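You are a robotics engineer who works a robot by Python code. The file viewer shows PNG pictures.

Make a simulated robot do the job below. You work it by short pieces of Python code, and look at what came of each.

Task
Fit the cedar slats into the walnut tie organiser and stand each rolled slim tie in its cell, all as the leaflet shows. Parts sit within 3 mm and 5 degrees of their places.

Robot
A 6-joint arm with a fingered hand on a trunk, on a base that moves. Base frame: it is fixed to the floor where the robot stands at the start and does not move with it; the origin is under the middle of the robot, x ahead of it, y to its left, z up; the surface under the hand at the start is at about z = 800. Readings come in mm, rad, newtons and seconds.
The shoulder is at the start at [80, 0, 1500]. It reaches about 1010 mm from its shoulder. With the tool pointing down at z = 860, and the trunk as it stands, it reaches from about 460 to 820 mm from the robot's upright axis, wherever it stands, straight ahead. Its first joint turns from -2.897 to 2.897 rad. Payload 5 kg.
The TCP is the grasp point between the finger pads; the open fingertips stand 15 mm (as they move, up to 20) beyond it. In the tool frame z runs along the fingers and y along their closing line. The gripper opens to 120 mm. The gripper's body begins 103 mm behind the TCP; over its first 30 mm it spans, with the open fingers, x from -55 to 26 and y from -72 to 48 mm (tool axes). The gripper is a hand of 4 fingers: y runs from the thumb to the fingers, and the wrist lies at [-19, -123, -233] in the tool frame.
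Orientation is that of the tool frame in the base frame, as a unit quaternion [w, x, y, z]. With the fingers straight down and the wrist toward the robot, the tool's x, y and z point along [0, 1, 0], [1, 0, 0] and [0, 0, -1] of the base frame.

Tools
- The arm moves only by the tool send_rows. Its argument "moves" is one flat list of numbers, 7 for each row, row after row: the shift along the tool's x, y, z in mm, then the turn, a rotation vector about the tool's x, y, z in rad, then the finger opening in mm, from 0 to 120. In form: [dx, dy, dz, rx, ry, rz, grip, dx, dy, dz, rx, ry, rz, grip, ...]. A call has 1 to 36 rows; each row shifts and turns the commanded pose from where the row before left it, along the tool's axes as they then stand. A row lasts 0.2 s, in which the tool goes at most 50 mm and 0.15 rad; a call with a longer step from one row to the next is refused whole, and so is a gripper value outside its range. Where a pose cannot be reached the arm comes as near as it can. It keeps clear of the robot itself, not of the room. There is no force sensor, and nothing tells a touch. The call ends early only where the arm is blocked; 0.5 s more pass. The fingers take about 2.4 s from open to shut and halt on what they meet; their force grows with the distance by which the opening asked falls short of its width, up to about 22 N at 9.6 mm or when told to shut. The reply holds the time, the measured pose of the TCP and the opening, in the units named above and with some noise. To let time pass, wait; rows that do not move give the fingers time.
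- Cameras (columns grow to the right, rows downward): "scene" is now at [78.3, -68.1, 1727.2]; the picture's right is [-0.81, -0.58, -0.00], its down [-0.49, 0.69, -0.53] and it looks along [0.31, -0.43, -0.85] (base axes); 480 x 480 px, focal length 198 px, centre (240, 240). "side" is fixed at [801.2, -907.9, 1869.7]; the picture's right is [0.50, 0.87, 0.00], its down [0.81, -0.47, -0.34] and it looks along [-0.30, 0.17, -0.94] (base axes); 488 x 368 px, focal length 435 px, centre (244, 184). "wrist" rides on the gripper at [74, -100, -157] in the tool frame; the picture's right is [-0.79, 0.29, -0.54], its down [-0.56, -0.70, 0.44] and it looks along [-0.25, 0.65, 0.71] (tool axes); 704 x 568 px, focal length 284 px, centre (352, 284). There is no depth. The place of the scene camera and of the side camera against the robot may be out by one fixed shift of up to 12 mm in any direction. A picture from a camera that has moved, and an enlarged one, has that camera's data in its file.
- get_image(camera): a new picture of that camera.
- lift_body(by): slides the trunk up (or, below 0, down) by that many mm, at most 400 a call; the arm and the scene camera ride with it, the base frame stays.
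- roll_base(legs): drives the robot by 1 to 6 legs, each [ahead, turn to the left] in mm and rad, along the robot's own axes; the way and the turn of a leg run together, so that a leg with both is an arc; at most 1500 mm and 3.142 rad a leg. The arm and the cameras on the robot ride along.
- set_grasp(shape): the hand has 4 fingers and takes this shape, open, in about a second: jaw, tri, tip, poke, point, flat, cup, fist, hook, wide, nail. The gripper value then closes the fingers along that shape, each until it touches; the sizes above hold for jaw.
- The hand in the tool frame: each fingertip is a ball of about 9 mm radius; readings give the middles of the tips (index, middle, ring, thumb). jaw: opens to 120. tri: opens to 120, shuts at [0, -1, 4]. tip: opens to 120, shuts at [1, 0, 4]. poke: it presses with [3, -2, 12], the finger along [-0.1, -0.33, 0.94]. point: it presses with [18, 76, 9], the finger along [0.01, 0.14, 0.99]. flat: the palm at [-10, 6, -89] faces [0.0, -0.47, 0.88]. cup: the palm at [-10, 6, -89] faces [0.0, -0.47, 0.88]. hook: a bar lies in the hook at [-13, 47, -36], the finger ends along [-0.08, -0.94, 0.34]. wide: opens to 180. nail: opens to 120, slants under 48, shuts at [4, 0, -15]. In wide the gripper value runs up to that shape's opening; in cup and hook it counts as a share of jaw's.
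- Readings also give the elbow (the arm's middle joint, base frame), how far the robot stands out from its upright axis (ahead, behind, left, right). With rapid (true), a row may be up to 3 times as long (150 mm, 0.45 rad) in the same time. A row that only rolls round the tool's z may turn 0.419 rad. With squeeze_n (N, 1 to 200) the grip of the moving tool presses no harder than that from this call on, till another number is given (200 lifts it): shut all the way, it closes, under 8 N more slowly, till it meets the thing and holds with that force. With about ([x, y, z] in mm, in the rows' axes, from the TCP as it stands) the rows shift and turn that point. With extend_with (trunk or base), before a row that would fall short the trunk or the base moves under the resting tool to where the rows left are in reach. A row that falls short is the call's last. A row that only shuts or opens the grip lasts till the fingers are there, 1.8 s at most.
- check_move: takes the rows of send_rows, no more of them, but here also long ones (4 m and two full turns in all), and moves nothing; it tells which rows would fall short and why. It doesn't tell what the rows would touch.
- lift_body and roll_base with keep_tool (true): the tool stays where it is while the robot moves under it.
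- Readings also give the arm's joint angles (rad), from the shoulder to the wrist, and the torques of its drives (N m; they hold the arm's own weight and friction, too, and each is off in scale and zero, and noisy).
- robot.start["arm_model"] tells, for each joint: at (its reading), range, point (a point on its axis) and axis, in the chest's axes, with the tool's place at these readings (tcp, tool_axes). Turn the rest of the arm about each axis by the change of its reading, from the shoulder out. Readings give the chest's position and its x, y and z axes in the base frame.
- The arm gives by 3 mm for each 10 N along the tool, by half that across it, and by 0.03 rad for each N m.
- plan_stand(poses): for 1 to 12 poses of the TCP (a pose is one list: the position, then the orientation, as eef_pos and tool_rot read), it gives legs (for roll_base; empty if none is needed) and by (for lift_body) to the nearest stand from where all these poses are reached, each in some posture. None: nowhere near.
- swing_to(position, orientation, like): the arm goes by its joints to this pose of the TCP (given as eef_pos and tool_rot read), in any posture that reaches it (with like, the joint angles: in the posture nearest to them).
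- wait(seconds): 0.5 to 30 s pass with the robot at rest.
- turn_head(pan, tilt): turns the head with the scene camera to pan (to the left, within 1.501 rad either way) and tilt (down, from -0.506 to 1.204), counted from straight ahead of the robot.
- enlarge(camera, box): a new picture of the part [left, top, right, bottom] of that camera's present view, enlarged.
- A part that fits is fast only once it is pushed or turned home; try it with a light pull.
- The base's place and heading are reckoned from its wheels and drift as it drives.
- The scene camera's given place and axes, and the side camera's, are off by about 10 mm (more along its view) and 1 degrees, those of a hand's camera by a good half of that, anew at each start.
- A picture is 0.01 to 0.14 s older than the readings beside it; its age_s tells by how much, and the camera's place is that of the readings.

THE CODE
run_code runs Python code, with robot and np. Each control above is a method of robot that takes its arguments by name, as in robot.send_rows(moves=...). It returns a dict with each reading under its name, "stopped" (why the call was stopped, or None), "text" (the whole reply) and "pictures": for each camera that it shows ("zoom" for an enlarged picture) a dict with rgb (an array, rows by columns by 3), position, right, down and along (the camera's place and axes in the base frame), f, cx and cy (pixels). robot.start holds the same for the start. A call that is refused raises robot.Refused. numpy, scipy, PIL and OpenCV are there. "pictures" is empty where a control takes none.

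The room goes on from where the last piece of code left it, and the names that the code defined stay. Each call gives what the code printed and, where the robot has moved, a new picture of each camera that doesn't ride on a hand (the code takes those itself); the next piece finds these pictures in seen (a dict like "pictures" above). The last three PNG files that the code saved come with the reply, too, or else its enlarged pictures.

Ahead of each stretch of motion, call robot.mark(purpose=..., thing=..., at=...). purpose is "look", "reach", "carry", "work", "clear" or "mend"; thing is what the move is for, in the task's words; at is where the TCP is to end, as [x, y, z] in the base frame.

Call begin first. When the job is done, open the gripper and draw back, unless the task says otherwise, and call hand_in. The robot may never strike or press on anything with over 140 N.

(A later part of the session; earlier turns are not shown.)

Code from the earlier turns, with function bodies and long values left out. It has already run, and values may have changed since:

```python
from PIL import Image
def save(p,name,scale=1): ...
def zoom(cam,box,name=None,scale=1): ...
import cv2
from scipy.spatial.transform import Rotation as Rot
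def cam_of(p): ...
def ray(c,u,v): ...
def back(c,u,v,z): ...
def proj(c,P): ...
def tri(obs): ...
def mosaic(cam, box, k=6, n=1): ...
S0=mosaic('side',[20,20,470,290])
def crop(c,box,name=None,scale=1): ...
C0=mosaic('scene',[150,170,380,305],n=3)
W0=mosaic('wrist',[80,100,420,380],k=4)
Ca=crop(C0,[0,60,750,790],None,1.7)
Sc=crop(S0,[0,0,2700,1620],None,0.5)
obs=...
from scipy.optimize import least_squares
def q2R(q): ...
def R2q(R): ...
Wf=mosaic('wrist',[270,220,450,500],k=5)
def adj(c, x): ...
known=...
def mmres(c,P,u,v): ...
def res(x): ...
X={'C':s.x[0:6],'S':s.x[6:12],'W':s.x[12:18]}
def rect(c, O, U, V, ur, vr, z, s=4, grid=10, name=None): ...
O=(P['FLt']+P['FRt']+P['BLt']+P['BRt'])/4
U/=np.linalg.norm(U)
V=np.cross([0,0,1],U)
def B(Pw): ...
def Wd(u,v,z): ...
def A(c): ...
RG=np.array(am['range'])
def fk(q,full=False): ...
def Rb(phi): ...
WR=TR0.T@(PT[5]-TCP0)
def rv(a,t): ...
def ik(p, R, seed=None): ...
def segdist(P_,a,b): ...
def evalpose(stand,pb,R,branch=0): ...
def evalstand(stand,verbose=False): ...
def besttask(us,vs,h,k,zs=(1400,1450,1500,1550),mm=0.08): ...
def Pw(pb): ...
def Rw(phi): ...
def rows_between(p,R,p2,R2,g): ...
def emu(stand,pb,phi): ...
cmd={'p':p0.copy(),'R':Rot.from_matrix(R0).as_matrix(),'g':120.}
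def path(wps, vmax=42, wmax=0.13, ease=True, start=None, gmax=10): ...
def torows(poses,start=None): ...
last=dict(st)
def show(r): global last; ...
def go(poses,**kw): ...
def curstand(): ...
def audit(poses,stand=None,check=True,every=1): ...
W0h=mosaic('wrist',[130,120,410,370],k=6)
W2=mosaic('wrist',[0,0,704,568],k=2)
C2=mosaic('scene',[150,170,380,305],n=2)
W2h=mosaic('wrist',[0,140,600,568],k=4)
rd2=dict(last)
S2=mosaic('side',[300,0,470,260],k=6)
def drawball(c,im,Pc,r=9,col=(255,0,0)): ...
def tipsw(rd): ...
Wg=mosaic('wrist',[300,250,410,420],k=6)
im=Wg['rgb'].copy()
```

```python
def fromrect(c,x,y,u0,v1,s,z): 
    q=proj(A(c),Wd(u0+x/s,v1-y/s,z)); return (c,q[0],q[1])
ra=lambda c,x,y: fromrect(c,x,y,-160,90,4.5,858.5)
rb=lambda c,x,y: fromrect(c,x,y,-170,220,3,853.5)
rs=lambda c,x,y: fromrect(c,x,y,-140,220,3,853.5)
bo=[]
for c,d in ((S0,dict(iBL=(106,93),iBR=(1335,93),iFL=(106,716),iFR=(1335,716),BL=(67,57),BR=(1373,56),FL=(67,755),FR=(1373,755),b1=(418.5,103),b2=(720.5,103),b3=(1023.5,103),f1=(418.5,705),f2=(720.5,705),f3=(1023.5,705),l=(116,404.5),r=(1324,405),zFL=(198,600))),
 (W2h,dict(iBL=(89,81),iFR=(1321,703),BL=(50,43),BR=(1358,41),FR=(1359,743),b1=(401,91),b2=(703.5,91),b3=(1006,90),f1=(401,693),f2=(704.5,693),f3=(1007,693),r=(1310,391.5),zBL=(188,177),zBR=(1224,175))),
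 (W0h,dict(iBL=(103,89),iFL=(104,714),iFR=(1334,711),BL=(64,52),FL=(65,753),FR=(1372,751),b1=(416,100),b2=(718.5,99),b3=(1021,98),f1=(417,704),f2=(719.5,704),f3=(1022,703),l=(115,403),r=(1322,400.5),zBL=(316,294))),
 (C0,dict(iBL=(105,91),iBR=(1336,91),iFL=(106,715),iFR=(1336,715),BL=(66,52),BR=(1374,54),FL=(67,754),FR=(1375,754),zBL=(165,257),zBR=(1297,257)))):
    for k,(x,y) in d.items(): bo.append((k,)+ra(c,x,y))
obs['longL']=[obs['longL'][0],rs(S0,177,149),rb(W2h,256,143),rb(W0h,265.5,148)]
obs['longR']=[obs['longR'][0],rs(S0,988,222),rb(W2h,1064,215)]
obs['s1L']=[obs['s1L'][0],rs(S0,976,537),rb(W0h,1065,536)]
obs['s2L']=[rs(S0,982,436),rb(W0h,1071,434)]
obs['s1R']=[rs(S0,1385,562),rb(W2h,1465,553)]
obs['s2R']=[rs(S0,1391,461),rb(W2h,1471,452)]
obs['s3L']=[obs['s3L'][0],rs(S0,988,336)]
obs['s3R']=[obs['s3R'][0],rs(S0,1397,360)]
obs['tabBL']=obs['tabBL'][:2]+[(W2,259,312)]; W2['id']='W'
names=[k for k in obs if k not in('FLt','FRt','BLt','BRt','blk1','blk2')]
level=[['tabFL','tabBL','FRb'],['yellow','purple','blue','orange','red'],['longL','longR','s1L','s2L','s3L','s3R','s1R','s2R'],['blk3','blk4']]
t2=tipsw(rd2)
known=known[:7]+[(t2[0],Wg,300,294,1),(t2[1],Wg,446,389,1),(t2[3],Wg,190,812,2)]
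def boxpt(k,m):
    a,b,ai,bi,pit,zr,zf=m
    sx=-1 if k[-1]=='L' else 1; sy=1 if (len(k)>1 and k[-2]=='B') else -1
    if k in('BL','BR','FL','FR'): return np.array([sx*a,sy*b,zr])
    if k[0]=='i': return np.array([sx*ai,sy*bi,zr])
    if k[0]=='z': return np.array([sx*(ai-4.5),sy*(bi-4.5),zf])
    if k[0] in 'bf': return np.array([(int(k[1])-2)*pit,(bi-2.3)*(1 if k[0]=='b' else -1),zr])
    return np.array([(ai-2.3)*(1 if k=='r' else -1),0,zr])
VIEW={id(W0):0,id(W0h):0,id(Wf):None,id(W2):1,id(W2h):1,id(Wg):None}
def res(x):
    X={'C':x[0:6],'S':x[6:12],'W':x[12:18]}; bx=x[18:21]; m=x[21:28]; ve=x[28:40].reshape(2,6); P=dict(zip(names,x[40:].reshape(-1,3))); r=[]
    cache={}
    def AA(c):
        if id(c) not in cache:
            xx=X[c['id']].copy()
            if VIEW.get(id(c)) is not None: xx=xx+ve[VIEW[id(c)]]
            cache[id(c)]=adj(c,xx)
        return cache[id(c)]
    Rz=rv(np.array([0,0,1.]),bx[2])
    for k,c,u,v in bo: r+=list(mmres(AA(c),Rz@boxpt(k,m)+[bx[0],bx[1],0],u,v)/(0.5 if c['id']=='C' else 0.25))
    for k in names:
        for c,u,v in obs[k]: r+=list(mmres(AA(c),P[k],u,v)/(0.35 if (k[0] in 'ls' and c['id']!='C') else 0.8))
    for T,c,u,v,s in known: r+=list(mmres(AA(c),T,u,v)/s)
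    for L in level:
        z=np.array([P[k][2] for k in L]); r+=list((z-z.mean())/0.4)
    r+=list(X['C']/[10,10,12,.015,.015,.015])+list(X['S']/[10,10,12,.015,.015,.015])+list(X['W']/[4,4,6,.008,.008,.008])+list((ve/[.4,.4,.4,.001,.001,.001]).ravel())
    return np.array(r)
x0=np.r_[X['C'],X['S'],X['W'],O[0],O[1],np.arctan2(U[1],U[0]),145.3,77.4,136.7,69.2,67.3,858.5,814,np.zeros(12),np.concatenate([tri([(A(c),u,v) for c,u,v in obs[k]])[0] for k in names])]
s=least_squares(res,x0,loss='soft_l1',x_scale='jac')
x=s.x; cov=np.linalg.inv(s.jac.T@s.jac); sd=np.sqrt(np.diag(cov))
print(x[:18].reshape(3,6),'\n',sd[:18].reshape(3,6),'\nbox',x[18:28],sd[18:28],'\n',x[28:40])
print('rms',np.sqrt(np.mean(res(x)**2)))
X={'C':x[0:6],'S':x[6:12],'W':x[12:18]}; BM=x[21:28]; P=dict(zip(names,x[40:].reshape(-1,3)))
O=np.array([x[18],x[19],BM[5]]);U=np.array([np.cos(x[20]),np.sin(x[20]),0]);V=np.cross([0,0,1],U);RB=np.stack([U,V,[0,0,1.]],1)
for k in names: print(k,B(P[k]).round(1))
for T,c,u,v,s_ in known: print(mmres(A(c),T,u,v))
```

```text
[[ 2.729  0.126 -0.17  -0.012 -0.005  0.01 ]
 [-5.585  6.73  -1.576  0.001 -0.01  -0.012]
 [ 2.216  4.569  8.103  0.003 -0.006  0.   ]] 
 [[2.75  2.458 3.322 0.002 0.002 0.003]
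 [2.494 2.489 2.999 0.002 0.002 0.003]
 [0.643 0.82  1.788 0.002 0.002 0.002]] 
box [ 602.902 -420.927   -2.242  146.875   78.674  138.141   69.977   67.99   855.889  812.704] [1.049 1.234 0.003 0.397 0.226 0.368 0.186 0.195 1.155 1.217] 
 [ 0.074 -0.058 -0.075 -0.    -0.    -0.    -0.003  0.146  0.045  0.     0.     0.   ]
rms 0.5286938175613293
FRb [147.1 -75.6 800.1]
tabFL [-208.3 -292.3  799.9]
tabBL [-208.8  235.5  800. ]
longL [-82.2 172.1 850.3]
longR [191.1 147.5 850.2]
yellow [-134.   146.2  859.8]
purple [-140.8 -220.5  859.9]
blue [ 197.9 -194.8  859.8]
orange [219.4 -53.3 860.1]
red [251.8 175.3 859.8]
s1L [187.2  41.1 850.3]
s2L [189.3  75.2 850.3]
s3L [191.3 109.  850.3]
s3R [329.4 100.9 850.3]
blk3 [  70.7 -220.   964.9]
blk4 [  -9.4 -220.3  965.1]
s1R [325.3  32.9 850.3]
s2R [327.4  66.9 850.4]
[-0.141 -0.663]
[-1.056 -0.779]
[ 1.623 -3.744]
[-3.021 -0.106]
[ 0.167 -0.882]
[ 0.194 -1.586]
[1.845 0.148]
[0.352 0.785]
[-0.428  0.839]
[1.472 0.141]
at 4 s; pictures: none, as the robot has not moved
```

```python
C2['id']='C'; Cq=crop(C2,[650,50,1250,650],None,2)
for n,o in {'leafTR':[(Cq,1079,106),(Sc,197,52)],'leafTL':[(Cq,50,350),(Sc,753,124)],'teal':[(Cq,425,45),(Sc,287,521)],
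  'h57b':[(Ca,1020,74),(Sc,633,559)],'h62':[(Cq,119,10),(Sc,477,552)],'h57c':[(Cq,299,139),(Sc,433,436)],'h57d':[(Cq,799,24),(Sc,113,388)]}.items():
    p,e=tri([(A(c),u,v) for c,u,v in o]); print(n,B(p).round(1),np.round(e,1))
print('leafBL',B(back(A(Cq),118,1020,802)).round(1),'leafBR',B(back(A(Cq),1001,772,802)).round(1))
for n,(u,v) in {'green':(581,355),'pink':(436,336),'teal':(286,521)}.items(): print(n,B(back(A(Sc),u,v,860)).round(1))
uu,tt=np.meshgrid(np.arange(300,724,12.),np.linspace(0,1,20))
LEAF=np.stack([uu.ravel(),-266+150*tt.ravel(),802+262*tt.ravel()],1)
LEAF=np.vstack([LEAF]+[np.stack([np.full(20,u_),np.linspace(-124,-86,20),np.linspace(1045,803,20)],1) for u_ in(389,632)])
uu,vv=np.meshgrid(np.linspace(-10,72,7),np.linspace(-221,-162,6))
BLK=np.vstack([np.stack([uu.ravel(),vv.ravel(),np.full(uu.size,z)],1) for z in(966,940,910,880)])
OBS=np.vstack([LEAF,BLK])
def cyl(P_,c,a,r,h):
    d=P_-c; t=d@a; rr=np.linalg.norm(d-t[:,None]*a,axis=1)
    return np.hypot(np.maximum(np.abs(t)-h,0),np.maximum(rr-r,0))
def evalpose(stand,pb,R,branch=0,det=False):
    us,vs,h,zc=stand
    Rc=rv(np.array([0,0,1.]),np.radians(h)); c=np.array([us,vs,zc])
    S=ik(Rc.T@(np.array(pb)-c),Rc.T@R)
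    if not S: return None
    q=S[branch]
    m=min(min(q[i]-RG[i,0],RG[i,1]-q[i]) for i in(0,1,4,5,6)); m=min(m,RG[3,1]-q[3],q[3]-0.33)
    pts=fk(q,True)[2]@Rc.T+c; pb=np.array(pb)
    T=lambda a: pb+R@np.array(a,float)
    a6=np.cross(pts[5]-pts[4],pts[6]-pts[5]);a6/=np.linalg.norm(a6)
    fa=(pts[5]-pts[4])/np.linalg.norm(pts[5]-pts[4])
    L={'up':(segdist(OBS,pts[1],pts[3])-60).min(),'elb':(np.linalg.norm(OBS-pts[3],axis=1)-72).min(),'f1':(segdist(OBS,pts[3],pts[4])-50).min(),'f2':(segdist(OBS,pts[4],pts[5]-30*fa)-45).min(),'drum':cyl(OBS,pts[5],a6,40,50).min(),
       'hand':(segdist(OBS,pts[5],T([-15,10,-100]))-45).min(),'cam':(segdist(OBS,T([74,-100,-157]),T([82,-122,-180]))-16).min(),'thumb':(segdist(OBS,T([0,-55,-100]),T([0,-40,0]))-22).min()}
    k=min(L,key=L.get)
    return q,m,L[k],pts,k
def Rbr(phi,roll=0): return Rb(phi)@rv(np.array([0,1.,0]),np.radians(roll))
print('wrist offset, roll -10',Rbr(90,-10)@WR,' roll +10',Rbr(90,10)@WR)
T2={'longP':((75,158,842),[85],[0]),'longD':((20,0,848),[90],[0]),'s1P0':((222,39,842),[86.6],[0]),'s1P':((222,39,842),[86.6],[-10]),'s3P0':((226,107,842),[86.6],[0]),'s3P':((226,107,842),[86.6],[-10]),
 'sD10':((-68,-34,848),[180],[0]),'sD1':((-68,-34,848),[180],[-10]),'sD3':((68,-34,848),[180],[-10]),
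 'yellow':((-134,146,854),range(30,181,15),[0]),'red':((252,175,854),range(30,181,15),[0]),'orange':((219,-53,854),range(0,181,15),[0]),'blue':((198,-195,854),range(-30,211,15),[0]),'purple':((-141,-220,854),range(30,241,15),[0]),
 'green':((423,-8,854),range(-50,11,10),[0]),'pink':((550,-6,854),range(-50,11,10),[0]),'teal':((632,178,854),range(0,91,15),[0])}
def bt(us,vs,h,k,zs,mm=0.08):
    pb,phis,rolls=T2[k]; best=(-999,)
    for zc in zs:
        for ph in phis:
            e=evalpose((us,vs,h,zc),pb,Rbr(ph,rolls[0]))
            if e is None or e[1]<mm: continue
            if e[2]>best[0]+2: best=(int(e[2]),ph,zc,e[4])
    return best
print(curstand())
for (us,vs,h) in [(150,-570,55),(175,-560,53),(200,-560,50),(170,-590,50),(200,-580,90),(220,-570,70)]:
    print(us,vs,h)
    print('   ',{k:bt(us,vs,h,k,[1500]) for k in T2})
    print('   ',{k:bt(us,vs,h,k,range(1380,1561,20)) for k in('green','pink','teal')})
```

```text
leafTR [ 721.8 -114.5 1065.4] [0.3 0.3]
leafTL [ 300.6 -115.2 1066.5] [0.1 0.1]
teal [630.8 178.7 864.7] [0.9 0.9]
h57b [344.3 177.2 903.3] [0.3 0.3]
h62 [462.  194.8 917.7] [0.1 0.1]
h57c [520.2 101.1 903.4] [0.3 0.3]
h57d [786.2 101.5 904.1] [0.6 0.6]
leafBL [ 301.8 -265.1  802. ] leafBR [ 724.4 -264.7  802. ]
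green [423.4  -8.9 860. ]
pink [550.3  -7.  860. ]
teal [634.2 177.2 860. ]
wrist offset, roll -10 [ -21.337 -122.986  232.824]  roll +10 [  59.58  -122.986  226.081]
(np.float64(46.16524316328697), np.float64(-733.4754215184256), np.float64(128.46737115002642), np.float64(1500.6))
150 -570 55
    {'longP': (94, 85, 1500, 'f2'), 'longD': (63, 90, 1500, 'f2'), 's1P0': (18, 86.6, 1500, 'drum'), 's1P': (52, 86.6, 1500, 'drum'), 's3P0': (26, 86.6, 1500, 'f2'), 's3P': (58, 86.6, 1500, 'f2'), 'sD10': (50, 180, 1500, 'cam'), 'sD1': (20, 180, 1500, 'cam'), 'sD3': (61, 180, 1500, 'drum'), 'yellow': (151, 135, 1500, 'f1'), 'red': (100, 30, 1500, 'f1'), 'orange': (74, 0, 1500, 'hand'), 'blue': (42, 0, 1500, 'hand'), 'purple': (70, 90, 1500, 'hand'), 'green': (16, -50, 1500, 'f2'), 'pink': (31, -40, 1500, 'f2'), 'teal': (-999,)}
    {'green': (43, -50, 1540, 'hand'), 'pink': (42, -30, 1540, 'f2'), 'teal': (10, 45, 1380, 'f1')}
175 -560 53
    {'longP': (97, 85, 1500, 'f2'), 'longD': (63, 90, 1500, 'hand'), 's1P0': (16, 86.6, 1500, 'drum'), 's1P': (50, 86.6, 1500, 'drum'), 's3P0': (21, 86.6, 1500, 'f2'), 's3P': (52, 86.6, 1500, 'f2'), 'sD10': (50, 180, 1500, 'cam'), 'sD1': (20, 180, 1500, 'cam'), 'sD3': (60, 180, 1500, 'f2'), 'yellow': (138, 90, 1500, 'f2'), 'red': (88, 30, 1500, 'f1'), 'orange': (74, 0, 1500, 'hand'), 'blue': (42, 90, 1500, 'hand'), 'purple': (70, 90, 1500, 'hand'), 'green': (6, -50, 1500, 'f2'), 'pink': (40, -50, 1500, 'f2'), 'teal': (-999,)}
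    {'green': (38, -50, 1540, 'f2'), 'pink': (43, -30, 1560, 'f2'), 'teal': (21, 60, 1420, 'f2')}
200 -560 50
    {'longP': (105, 85, 1500, 'f2'), 'longD': (63, 90, 1500, 'drum'), 's1P0': (13, 86.6, 1500, 'drum'), 's1P': (48, 86.6, 1500, 'drum'), 's3P0': (15, 86.6, 1500, 'f2'), 's3P': (46, 86.6, 1500, 'f2'), 'sD10': (50, 180, 1500, 'cam'), 'sD1': (20, 180, 1500, 'cam'), 'sD3': (55, 180, 1500, 'f2'), 'yellow': (-999,), 'red': (83, 30, 1500, 'f1'), 'orange': (74, 0, 1500, 'hand'), 'blue': (42, 90, 1500, 'hand'), 'purple': (70, 30, 1500, 'hand'), 'green': (5, -50, 1500, 'f2'), 'pink': (30, -50, 1500, 'f2'), 'teal': (-999,)}
    {'green': (43, -50, 1560, 'hand'), 'pink': (44, -40, 1540, 'f2'), 'teal': (22, 45, 1440, 'f1')}
170 -590 50
    {'longP': (109, 85, 1500, 'f2'), 'longD': (63, 90, 1500, 'hand'), 's1P0': (16, 86.6, 1500, 'drum'), 's1P': (50, 86.6, 1500, 'drum'), 's3P0': (21, 86.6, 1500, 'f2'), 's3P': (54, 86.6, 1500, 'f2'), 'sD10': (50, 180, 1500, 'cam'), 'sD1': (20, 180, 1500, 'cam'), 'sD3': (61, 180, 1500, 'f2'), 'yellow': (-999,), 'red': (82, 45, 1500, 'f2'), 'orange': (74, 0, 1500, 'hand'), 'blue': (42, 0, 1500, 'hand'), 'purple': (70, 30, 1500, 'hand'), 'green': (29, -50, 1500, 'f2'), 'pink': (17, -30, 1500, 'f2'), 'teal': (-999,)}
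    {'green': (43, -40, 1540, 'hand'), 'pink': (34, -30, 1520, 'f2'), 'teal': (-999,)}
200 -580 90
    {'longP': (94, 85, 1500, 'f2'), 'longD': (63, 90, 1500, 'f2'), 's1P0': (18, 86.6, 1500, 'drum'), 's1P': (52, 86.6, 1500, 'drum'), 's3P0': (25, 86.6, 1500, 'f2'), 's3P': (57, 86.6, 1500, 'f2'), 'sD10': (50, 180, 1500, 'cam'), 'sD1': (20, 180, 1500, 'cam'), 'sD3': (61, 180, 1500, 'drum'), 'yellow': (146, 135, 1500, 'f1'), 'red': (97, 30, 1500, 'f1'), 'orange': (74, 0, 1500, 'hand'), 'blue': (42, 0, 1500, 'hand'), 'purple': (70, 90, 1500, 'hand'), 'green': (12, -50, 1500, 'f2'), 'pink': (26, -40, 1500, 'f2'), 'teal': (-999,)}
    {'green': (43, -50, 1540, 'hand'), 'pink': (36, -30, 1540, 'f2'), 'teal': (16, 30, 1380, 'f1')}
220 -570 70
    {'longP': (102, 85, 1500, 'f2'), 'longD': (63, 90, 1500, 'drum'), 's1P0': (14, 86.6, 1500, 'drum'), 's1P': (48, 86.6, 1500, 'drum'), 's3P0': (16, 86.6, 1500, 'f2'), 's3P': (47, 86.6, 1500, 'f2'), 'sD10': (50, 180, 1500, 'cam'), 'sD1': (20, 180, 1500, 'cam'), 'sD3': (56, 180, 1500, 'f2'), 'yellow': (149, 120, 1500, 'f2'), 'red': (82, 30, 1500, 'f1'), 'orange': (74, 0, 1500, 'hand'), 'blue': (42, 90, 1500, 'hand'), 'purple': (70, 30, 1500, 'hand'), 'green': (3, -50, 1500, 'f2'), 'pink': (28, -50, 1500, 'f2'), 'teal': (-999,)}
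    {'green': (43, -50, 1560, 'hand'), 'pink': (51, -50, 1520, 'f2'), 'teal': (20, 45, 1440, 'f1')}
at 4 s; pictures: none, as the robot has not moved
```

```python
cs=curstand(); tgt=np.array([150,-570.]); d=tgt-np.array(cs[:2]); hd=np.degrees(np.arctan2(d[1],d[0])); print(hd,np.linalg.norm(d))
pb=B(cmd['p']);Rr=RB.T@cmd['R']
for s_ in [(cs[0],cs[1],h,1500) for h in np.linspace(cs[2],hd,4)]+[(cs[0]+d[0]*f,cs[1]+d[1]*f,hd,1500) for f in(.5,1)]:
    e=evalpose(s_,pb,Rr); print(np.round(s_),e[0].round(2),round(e[1],2),round(e[2]))
robot.mark(purpose='reach',thing='long cedar slat',at=[float(x) for x in Pw((75,158,843))])
r=robot.roll_base(legs=[[0,float(np.radians(hd-cs[2]))],[float(np.linalg.norm(d)),0]],keep_tool=True); show(r); print(r['text'])
r=robot.turn_head(pan=0.62,tilt=1.0); show(r); print(curstand())
```

```text
57.5774935312542 193.66432342578292
[  46. -733.  128. 1500.] [ 0.83  0.55  0.    1.32  0.04 -1.22 -0.06] 0.79 132
[  46. -733.  105. 1500.] [ 0.37  0.5   0.    1.4   0.01 -1.25 -0.02] 0.76 132
[  46. -733.   81. 1500.] [-0.1   0.49  0.    1.42 -0.03 -1.26  0.04] 0.75 132
[  46. -733.   58. 1500.] [-0.57  0.51  0.    1.37 -0.06 -1.24  0.1 ] 0.77 132
[  98. -652.   58. 1500.] [-0.68  0.32  0.    1.68 -0.12 -1.37  0.19] 0.64 132
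[ 150. -570.   58. 1500.] [-0.82  0.16  0.    1.91 -0.21 -1.46  0.31] 0.55 132
t 17.7 stopped None box [  85.3   28.4 1000.2] err(box) [7.97 0.9  0.2 ] rot err [-0.002  0.001 -0.011] w 45.6 
 q [-0.796, 0.154, 0.0, 1.918, -0.206, -1.459, 0.302] chest [66.2, -183.5, 1500.8] 
 tips [[11.2, 30.7, 4.1], [-11.9, 31.3, 3.6], [-32.8, -7.4, -64.7], [0.0, -31.6, 2.5]]
time_s: 17.7
eef_pos: [572.1, -505.4, 1000.2]
tool_rot: [-0.001, 0.922, 0.388, 0.0]
gripper_width: 45.6
shape: tri
fingertips: [[11.2, 30.7, 4.1], [-11.9, 31.3, 3.6], [-32.8, -7.4, -64.7], [0.0, -31.6, 2.5]]
joint angles: [-0.796, 0.154, 0.0, 1.918, -0.206, -1.459, 0.302]
joint torques: [-0.3, 16.62, 0.25, 9.73, -0.52, 1.53, 0.14]
elbow: [183.1, -300.4, 1105.6]
trunk travel left (down, up): [-780.0, 60.0]
robot x, y, heading: [67.9, -185.4, -1.23]
stands out: [552.0, 296.0, 419.0, 338.0]
chest position: [66.2, -183.5, 1500.8]
chest axes: [[0.3375, -0.9413, 0.0002], [0.9413, 0.3375, -0.0001], [0.0001, 0.0002, 1.0]]
head pan, tilt: [-0.953, 1.014]
t 19.8 stopped None box [  85.5   28.5 1000.2] err(box) [8.19 0.95 0.2 ] rot err [-0.003 -0.001 -0.013] w 45.6 
 q [-0.794, 0.154, 0.0, 1.918, -0.204, -1.459, 0.302] chest [66.2, -183.7, 1500.8] 
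 tips [[11.2, 30.7, 4.1], [-11.9, 31.3, 3.6], [-32.8, -7.4, -64.7], [0.0, -31.6, 2.5]]
(np.float64(148.12592663838038), np.float64(-567.7886114661712), np.float64(58.192498367284664), np.float64(1500.8))
at 20 s; pictures: scene, side
```

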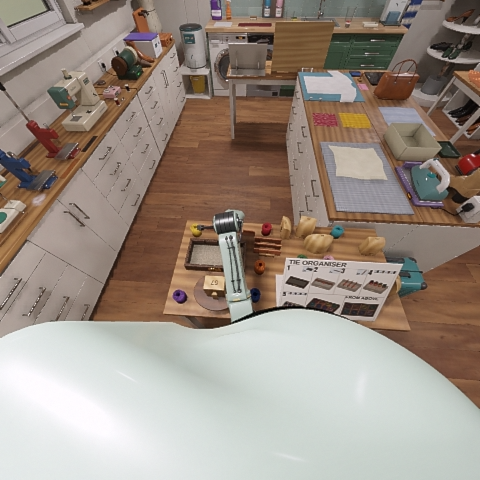

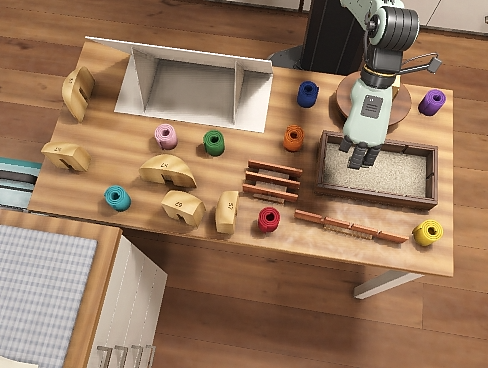

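```python
def tobox(c):
    d=dict(c); d['position']=B(c['position'])
    for k in('right','down','along'): d[k]=RB.T@c[k]
    return d
Sfix=tobox(A(S0)); W2b=tobox(A(W2h)); W0b=tobox(A(W0h)); C0b=tobox(A(C0)); S0b=dict(Sfix)
PB={k:B(v) for k,v in P.items()}
def cb(c):
    if c['id']=='S':
        d=dict(c)
        for k in('position','right','down','along'): d[k]=Sfix[k]
        return d
    return tobox(A(c))
Z3=np.zeros(3);E1=np.array([1.,0,0]);E2=np.array([0,1.,0]);E3=np.array([0,0,1.])
def rectb(c,ur,vr,z,s=4,grid=10,name=None): return rect(c,Z3,E1,E2,ur,vr,z,s,grid,name)
def shot(cam,box,k=6,n=1):
    c=mosaic(cam,box,k,n); c['id']={'wrist':'W','side':'S','scene':'C'}[cam]; return c
W3=shot('wrist',[0,140,600,568],4); rd3=dict(last)
ZR=BM[5]
i2=rectb(W2b,(-170,170),(-100,100),ZR,4,0); i3=rectb(cb(W3),(-170,170),(-100,100),ZR,4,0)
g=lambda im: cv2.GaussianBlur(cv2.cvtColor(im,cv2.COLOR_RGB2GRAY).astype(np.float32),(0,0),1)
def match(a,b,u,v,ur0,v1,s,h=9,sr=14):
    x=int(round((u-ur0)*s));y=int(round((v1-v)*s));H=int(h*s);Sx=int(sr*s)
    x0,y0=max(x-H-Sx,0),max(y-H-Sx,0)
    t=a[y-H:y+H,x-H:x+H]; w=b[y0:y+H+Sx,x0:x+H+Sx]
    m=cv2.matchTemplate(w,t,cv2.TM_CCOEFF_NORMED); j,i=np.unravel_index(m.argmax(),m.shape)
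    sub=lambda l,c,r: 0.5*(l-r)/(l-2*c+r)
    try: di=sub(*m[j,i-1:i+2]);dj=sub(*m[j-1:j+2,i])
    except: di=dj=0
    return np.array([(x0+i+di-(x-H))/s,-(y0+j+dj-(y-H))/s]),m.max()
pts=[(-141,73),(-68,70),(0,70),(68,70),(0,-70),(68,-70),(141,-73),(138,0),(-60,-70)]
dd=[]
for u,v in pts:
    d_,sc=match(g(i2),g(i3),u,v,-170,100,4); dd.append(d_); print(u,v,d_,sc)
Image.fromarray(np.vstack([i2,i3])).save('a.png')
S3=shot('side',[300,0,470,260]); print({k:v for k,v in S3.items() if k!='rgb'})
a,b=g(S2['rgb']),g(S3['rgb'])
for (x,y) in [(440,640),(400,970),(480,420),(800,380),(700,1300)]:
    m=cv2.matchTemplate(b[y-90:y+90,x-90:x+90],a[y-50:y+50,x-50:x+50],cv2.TM_CCOEFF_NORMED); j,i=np.unravel_index(m.argmax(),m.shape); print((x,y),i-40,j-40,m.max())
```

```text
-141 73 [6.289 1.599] 0.99558175
-68 70 [6.529 1.196] 0.9958989
0 70 [6.792 0.811] 0.99386925
68 70 [7.094 0.445] 0.99615157
0 -70 [6.038 0.277] 0.9948651
68 -70 [ 6.327 -0.143] 0.989309
141 -73 [ 6.563 -0.607] 0.9377988
138 0 [ 7.   -0.24] 0.9919531
-60 -70 [5.787 0.608] 0.9900312
{'position': array([ 801.2, -908. , 1869.7]), 'right': array([0.501, 0.865, 0.   ]), 'down': array([ 0.813, -0.471, -0.343]), 'along': array([-0.296,  0.172, -0.94 ]), 'f': 2608.2, 'cx': -336.0, 'cy': 1104.0, 'id': 'S'}
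(440, 640) -5 3 0.9965865
(400, 970) -6 2 0.9872479
(480, 420) 0 4 0.927788
(800, 380) -3 4 0.9830875
(700, 1300) 0 0 0.9999638
at 20 s; pictures: a.png
```

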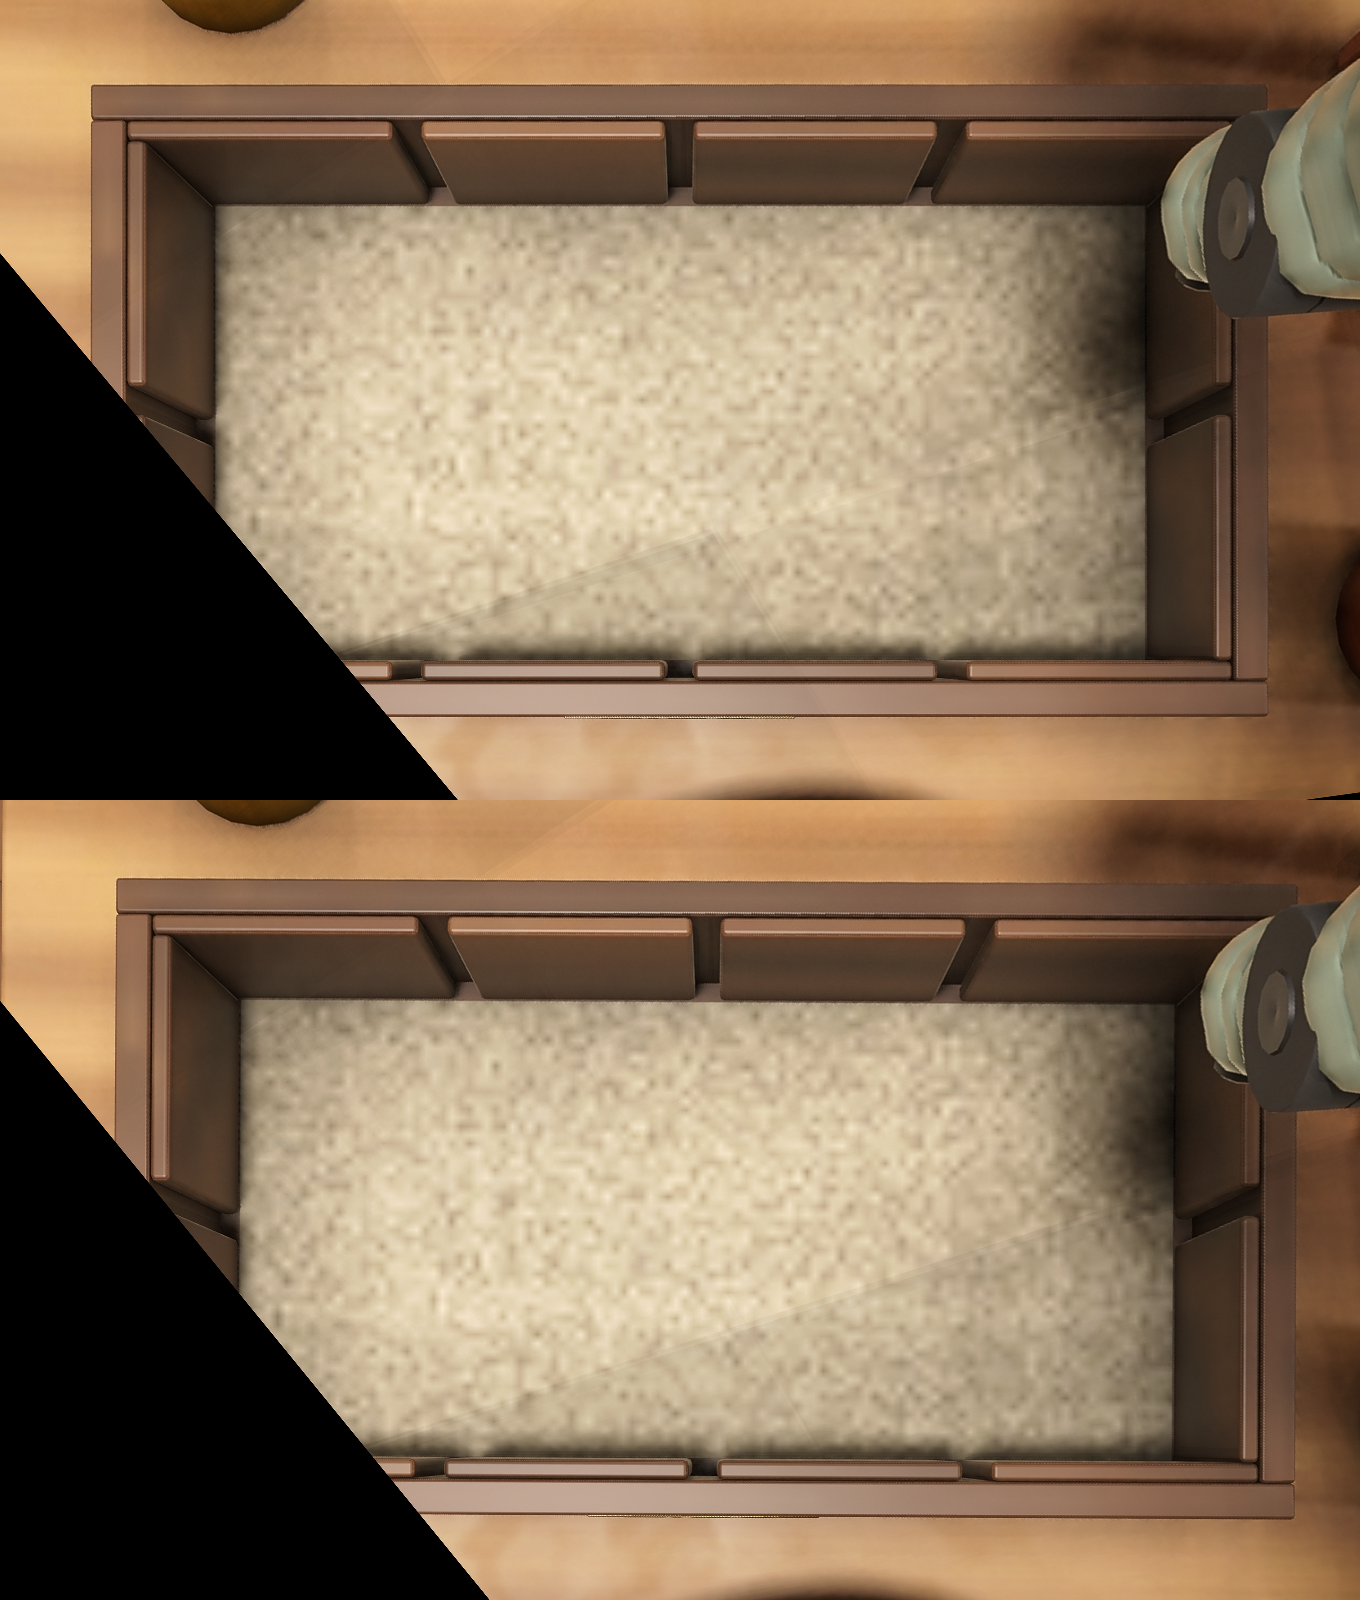

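```python
def rigid2(src,dst):
    src=np.array(src,float);dst=np.array(dst,float);a=src-src.mean(0);b=dst-dst.mean(0)
    th=np.arctan2((a[:,0]*b[:,1]-a[:,1]*b[:,0]).sum(),(a*b).sum());Rm=np.array([[np.cos(th),-np.sin(th)],[np.sin(th),np.cos(th)]])
    return dst.mean(0)-Rm@src.mean(0),th
def reframe(t,th,dz=0):
    global O,U,V,RB
    O=O+t[0]*U+t[1]*V; U=np.cos(th)*U+np.sin(th)*V; V=np.cross(E3,U); RB=np.stack([U,V,E3],1)
t_,th_=rigid2(pts,np.array(pts)+np.array(dd)); print(t_,th_)
reframe(t_,th_)
cmd['p']=np.array([572.2,-505.4,1000.2])*0.5+np.array(last['eef_pos'])*0.5
cmd['R']=Rot.from_matrix([q2R(last['tool_rot']),q2R([-0.001,0.922,0.388,0.0])]).mean().as_matrix()
print(B(cmd['p']),Rot.from_matrix(Rb(85).T@RB.T@cmd['R']).as_rotvec())
Lc=(PB['longL']+PB['longR'])/2; Ld=PB['longR']-PB['longL'];Ld[2]=0;print(np.linalg.norm(Ld)); Ld/=np.linalg.norm(Ld)
phL=90+np.degrees(np.arctan2(Ld[1],Ld[0])); gL=Lc+24*Ld; print(gL,phL)
ps=path([(Pw((gL[0],gL[1]-25,925)),Rw(phL),34),(Pw((gL[0],gL[1],880)),Rw(phL),28)])
audit(ps)
robot.mark(purpose='reach',thing='long cedar slat',at=[float(x) for x in Pw((gL[0],gL[1],842.6))])
r=go(ps)
W4=shot('wrist',[0,100,460,568],4); rd4=dict(last); save(W4,'a.png',0.7)
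S4=shot('side',[280,110,470,270]); save(S4,'b.png')
```

```text
[6.491 0.53 ] -0.005626786781802397
[  78.729   28.408 1000.2  ] [ 0.002 -0.     0.011]
274.3961288227856
[ 78.363 157.602 850.251] 84.85605695849328
(array([ 79.,  46., 993.]), (array([-0.78,  0.18,  0.  ,  1.86, -0.2 , -1.42,  0.3 ]), 127))
(array([ 79.,  79., 974.]), (array([-0.77,  0.24,  0.  ,  1.71, -0.19, -1.34,  0.3 ]), 119))
(array([ 78., 108., 951.]), (array([-0.75,  0.3 ,  0.  ,  1.56, -0.19, -1.24,  0.3 ]), 113))
(array([ 78., 134., 923.]), (array([-0.74,  0.35,  0.  ,  1.4 , -0.19, -1.13,  0.31]), 109))
(array([ 78., 153., 890.]), (array([-0.74,  0.4 ,  0.  ,  1.23, -0.19, -1.01,  0.33]), 105))
(array([ 78., 158., 880.]), (array([-0.73,  0.42,  0.  ,  1.17, -0.2 , -0.97,  0.33]), 103))
every row is in reach
fingertips at the last pose, as now bent (base frame): [[704.0, -600.0, 876.0], [688.0, -617.0, 876.0], [645.0, -605.0, 945.0], [651.0, -564.0, 877.0]]
t 21.4 stopped None box [ 76.3 155.9 880.1] err(box) [-2.05 -1.68  0.1 ] rot err [-0.004  0.    -0.   ] w 31.8 
 q [-0.742, 0.419, 0.0, 1.175, -0.202, -0.979, 0.342] chest [65.9, -183.5, 1500.8] 
 tips [[11.1, 24.5, 4.1], [-11.1, 24.7, 4.3], [-32.8, -7.4, -64.7], [0.8, -24.3, 3.1]]
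at 21 s; pictures: scene, side, a.png, b.png
```

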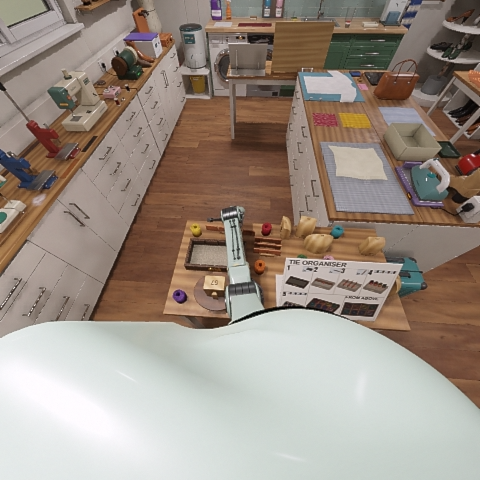

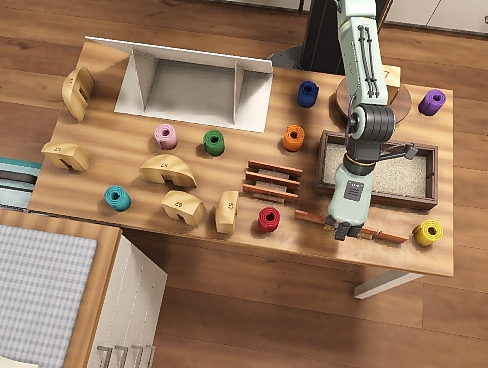

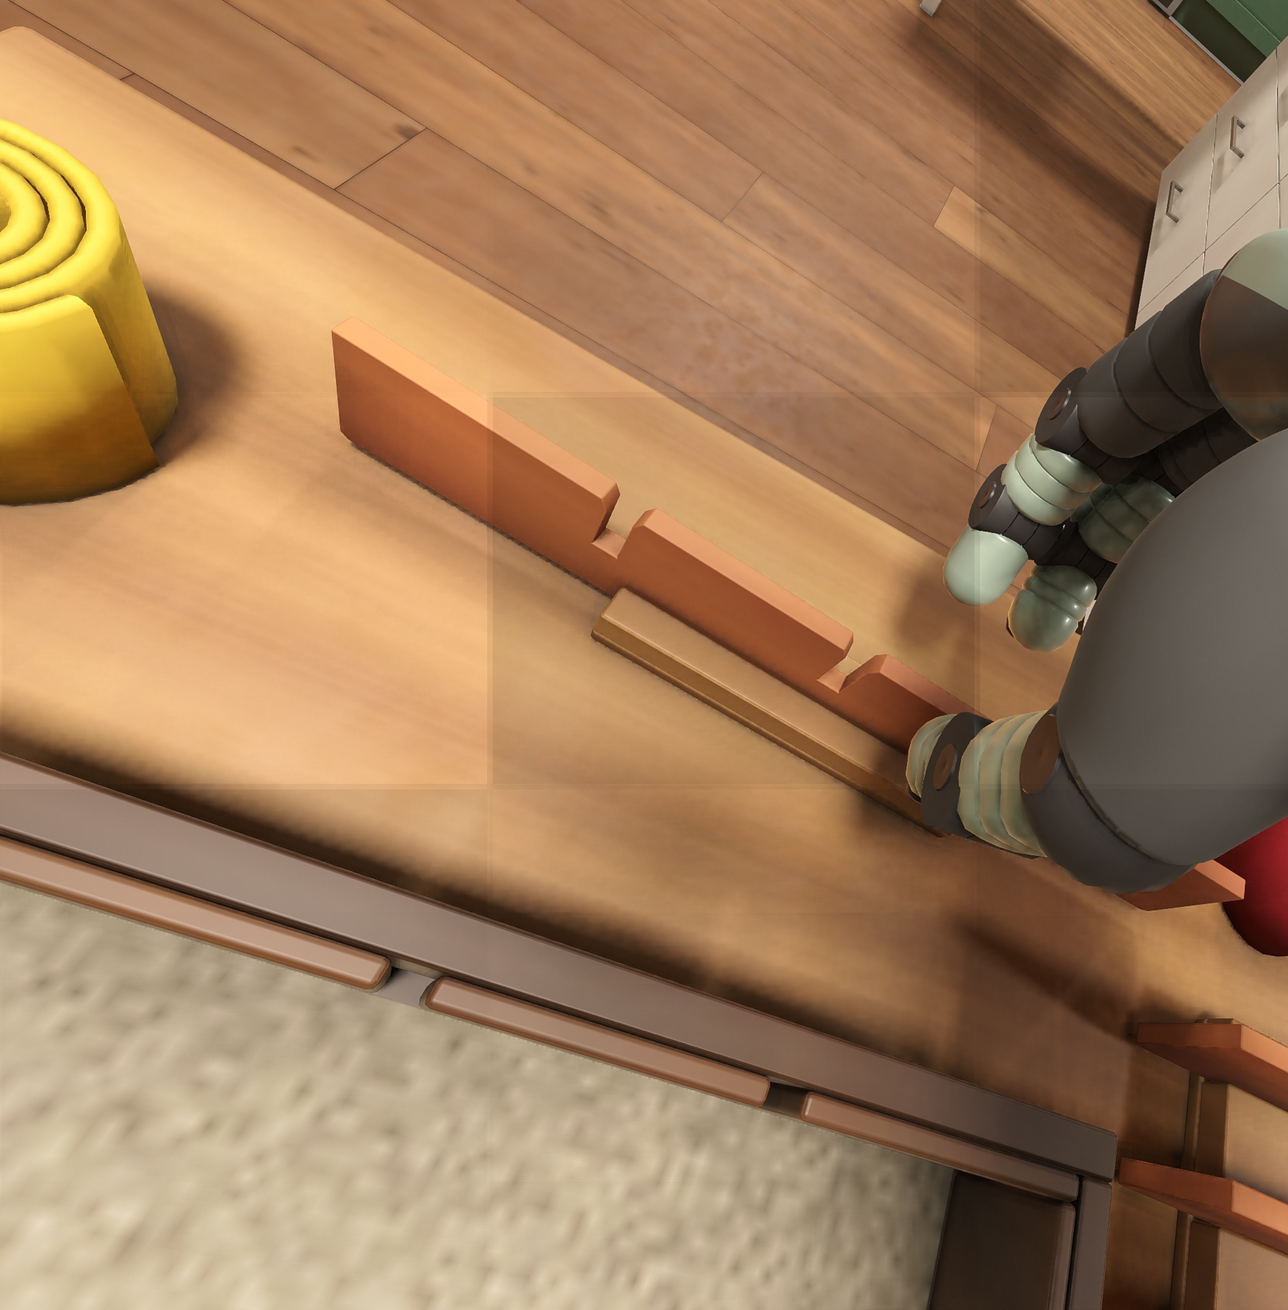

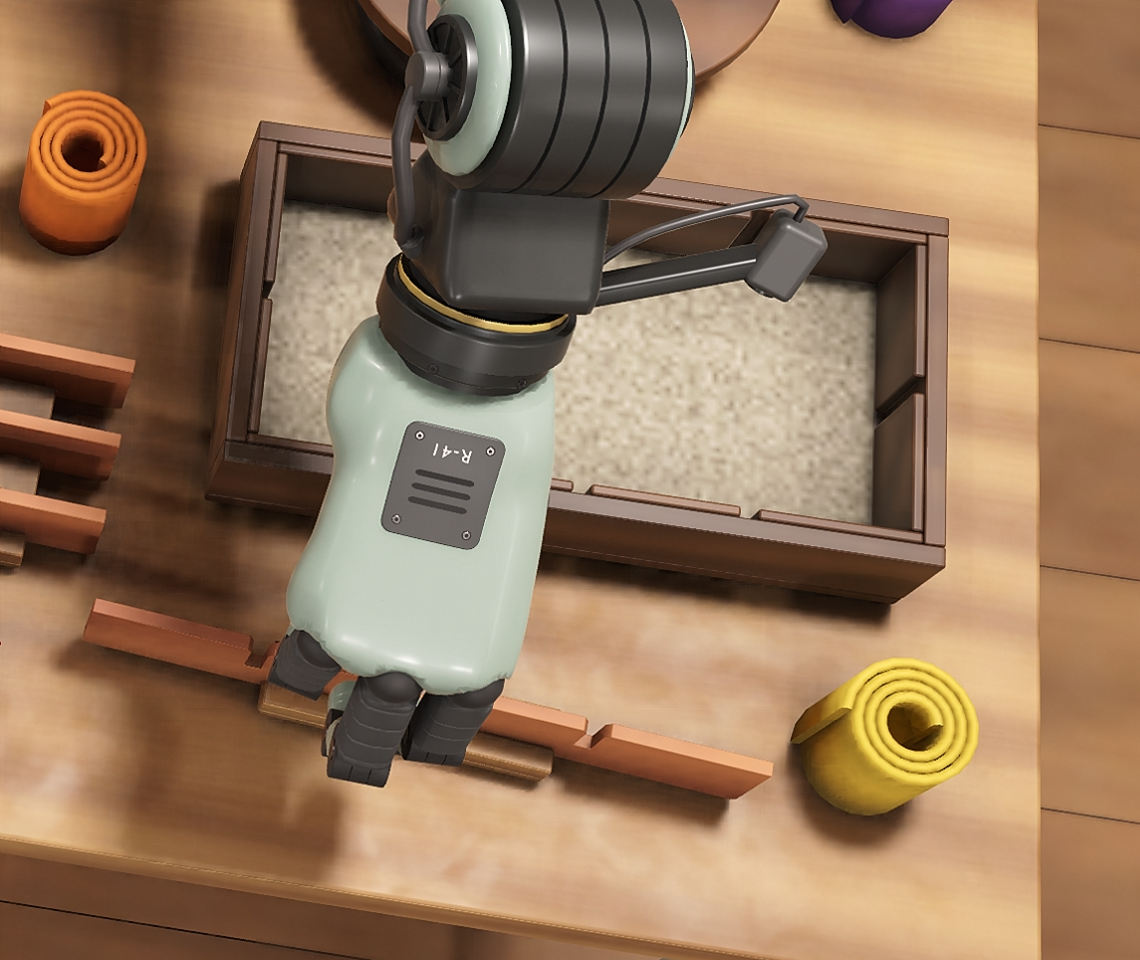

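```python
def toolb(rd): return B(np.array(rd['eef_pos'])),RB.T@q2R(rd['tool_rot'])
def line3(c,im,a,b,col=(0,255,0)):
    q=proj(c,np.array([a,b]))-0.5
    if np.abs(q).max()<3e4: cv2.line(im,tuple(np.round(q[0]*16).astype(int)),tuple(np.round(q[1]*16).astype(int)),col,1,cv2.LINE_AA,4)
def rline(im,ur,vr,s,a,b,col=(0,255,0)):
    f=lambda p:(int(round(((p[0]-ur[0])*s-0.5)*16)),int(round(((vr[1]-p[1])*s-0.5)*16)))
    cv2.line(im,f(a),f(b),col,1,cv2.LINE_AA,4)
c4=cb(W4)
ur,vr=(-100,210),(130,190)
im=rectb(c4,ur,vr,850.3,5); rline(im,ur,vr,5,PB['longL'],PB['longR'])
for k in('longL','longR'): rline(im,ur,vr,5,PB[k]+[0,5,0],PB[k]-[0,5,0])
ur2,vr2=(-100,210),(50,95)
im2=rectb(c4,ur2,vr2,ZR,5)
for v in(BM[1],BM[3]): rline(im2,ur2,vr2,5,(-147,v),(147,v))
for u in(-68,0,68,BM[0],BM[2]): rline(im2,ur2,vr2,5,(u,55),(u,85))
im3=rectb(cb(S4),ur,vr,850.3,5); rline(im3,ur,vr,5,PB['longL'],PB['longR'])
Image.fromarray(np.vstack([im,im2,im3])).save('a.png')
print(toolb(rd4))
Wg4=shot('wrist',[300,270,400,420],6); im=Wg4['rgb'].copy()
for t in tipsw(rd4): drawball(A(Wg4),im,t,8)
Image.fromarray(im).save('b.png')
```

```text
(array([ 76.316, 155.918, 880.1  ]), array([[-0.996,  0.09 , -0.   ],
       [ 0.09 ,  0.996, -0.004],
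       [-0.   , -0.004, -1.   ]]))
at 21 s; pictures: a.png, b.png
```

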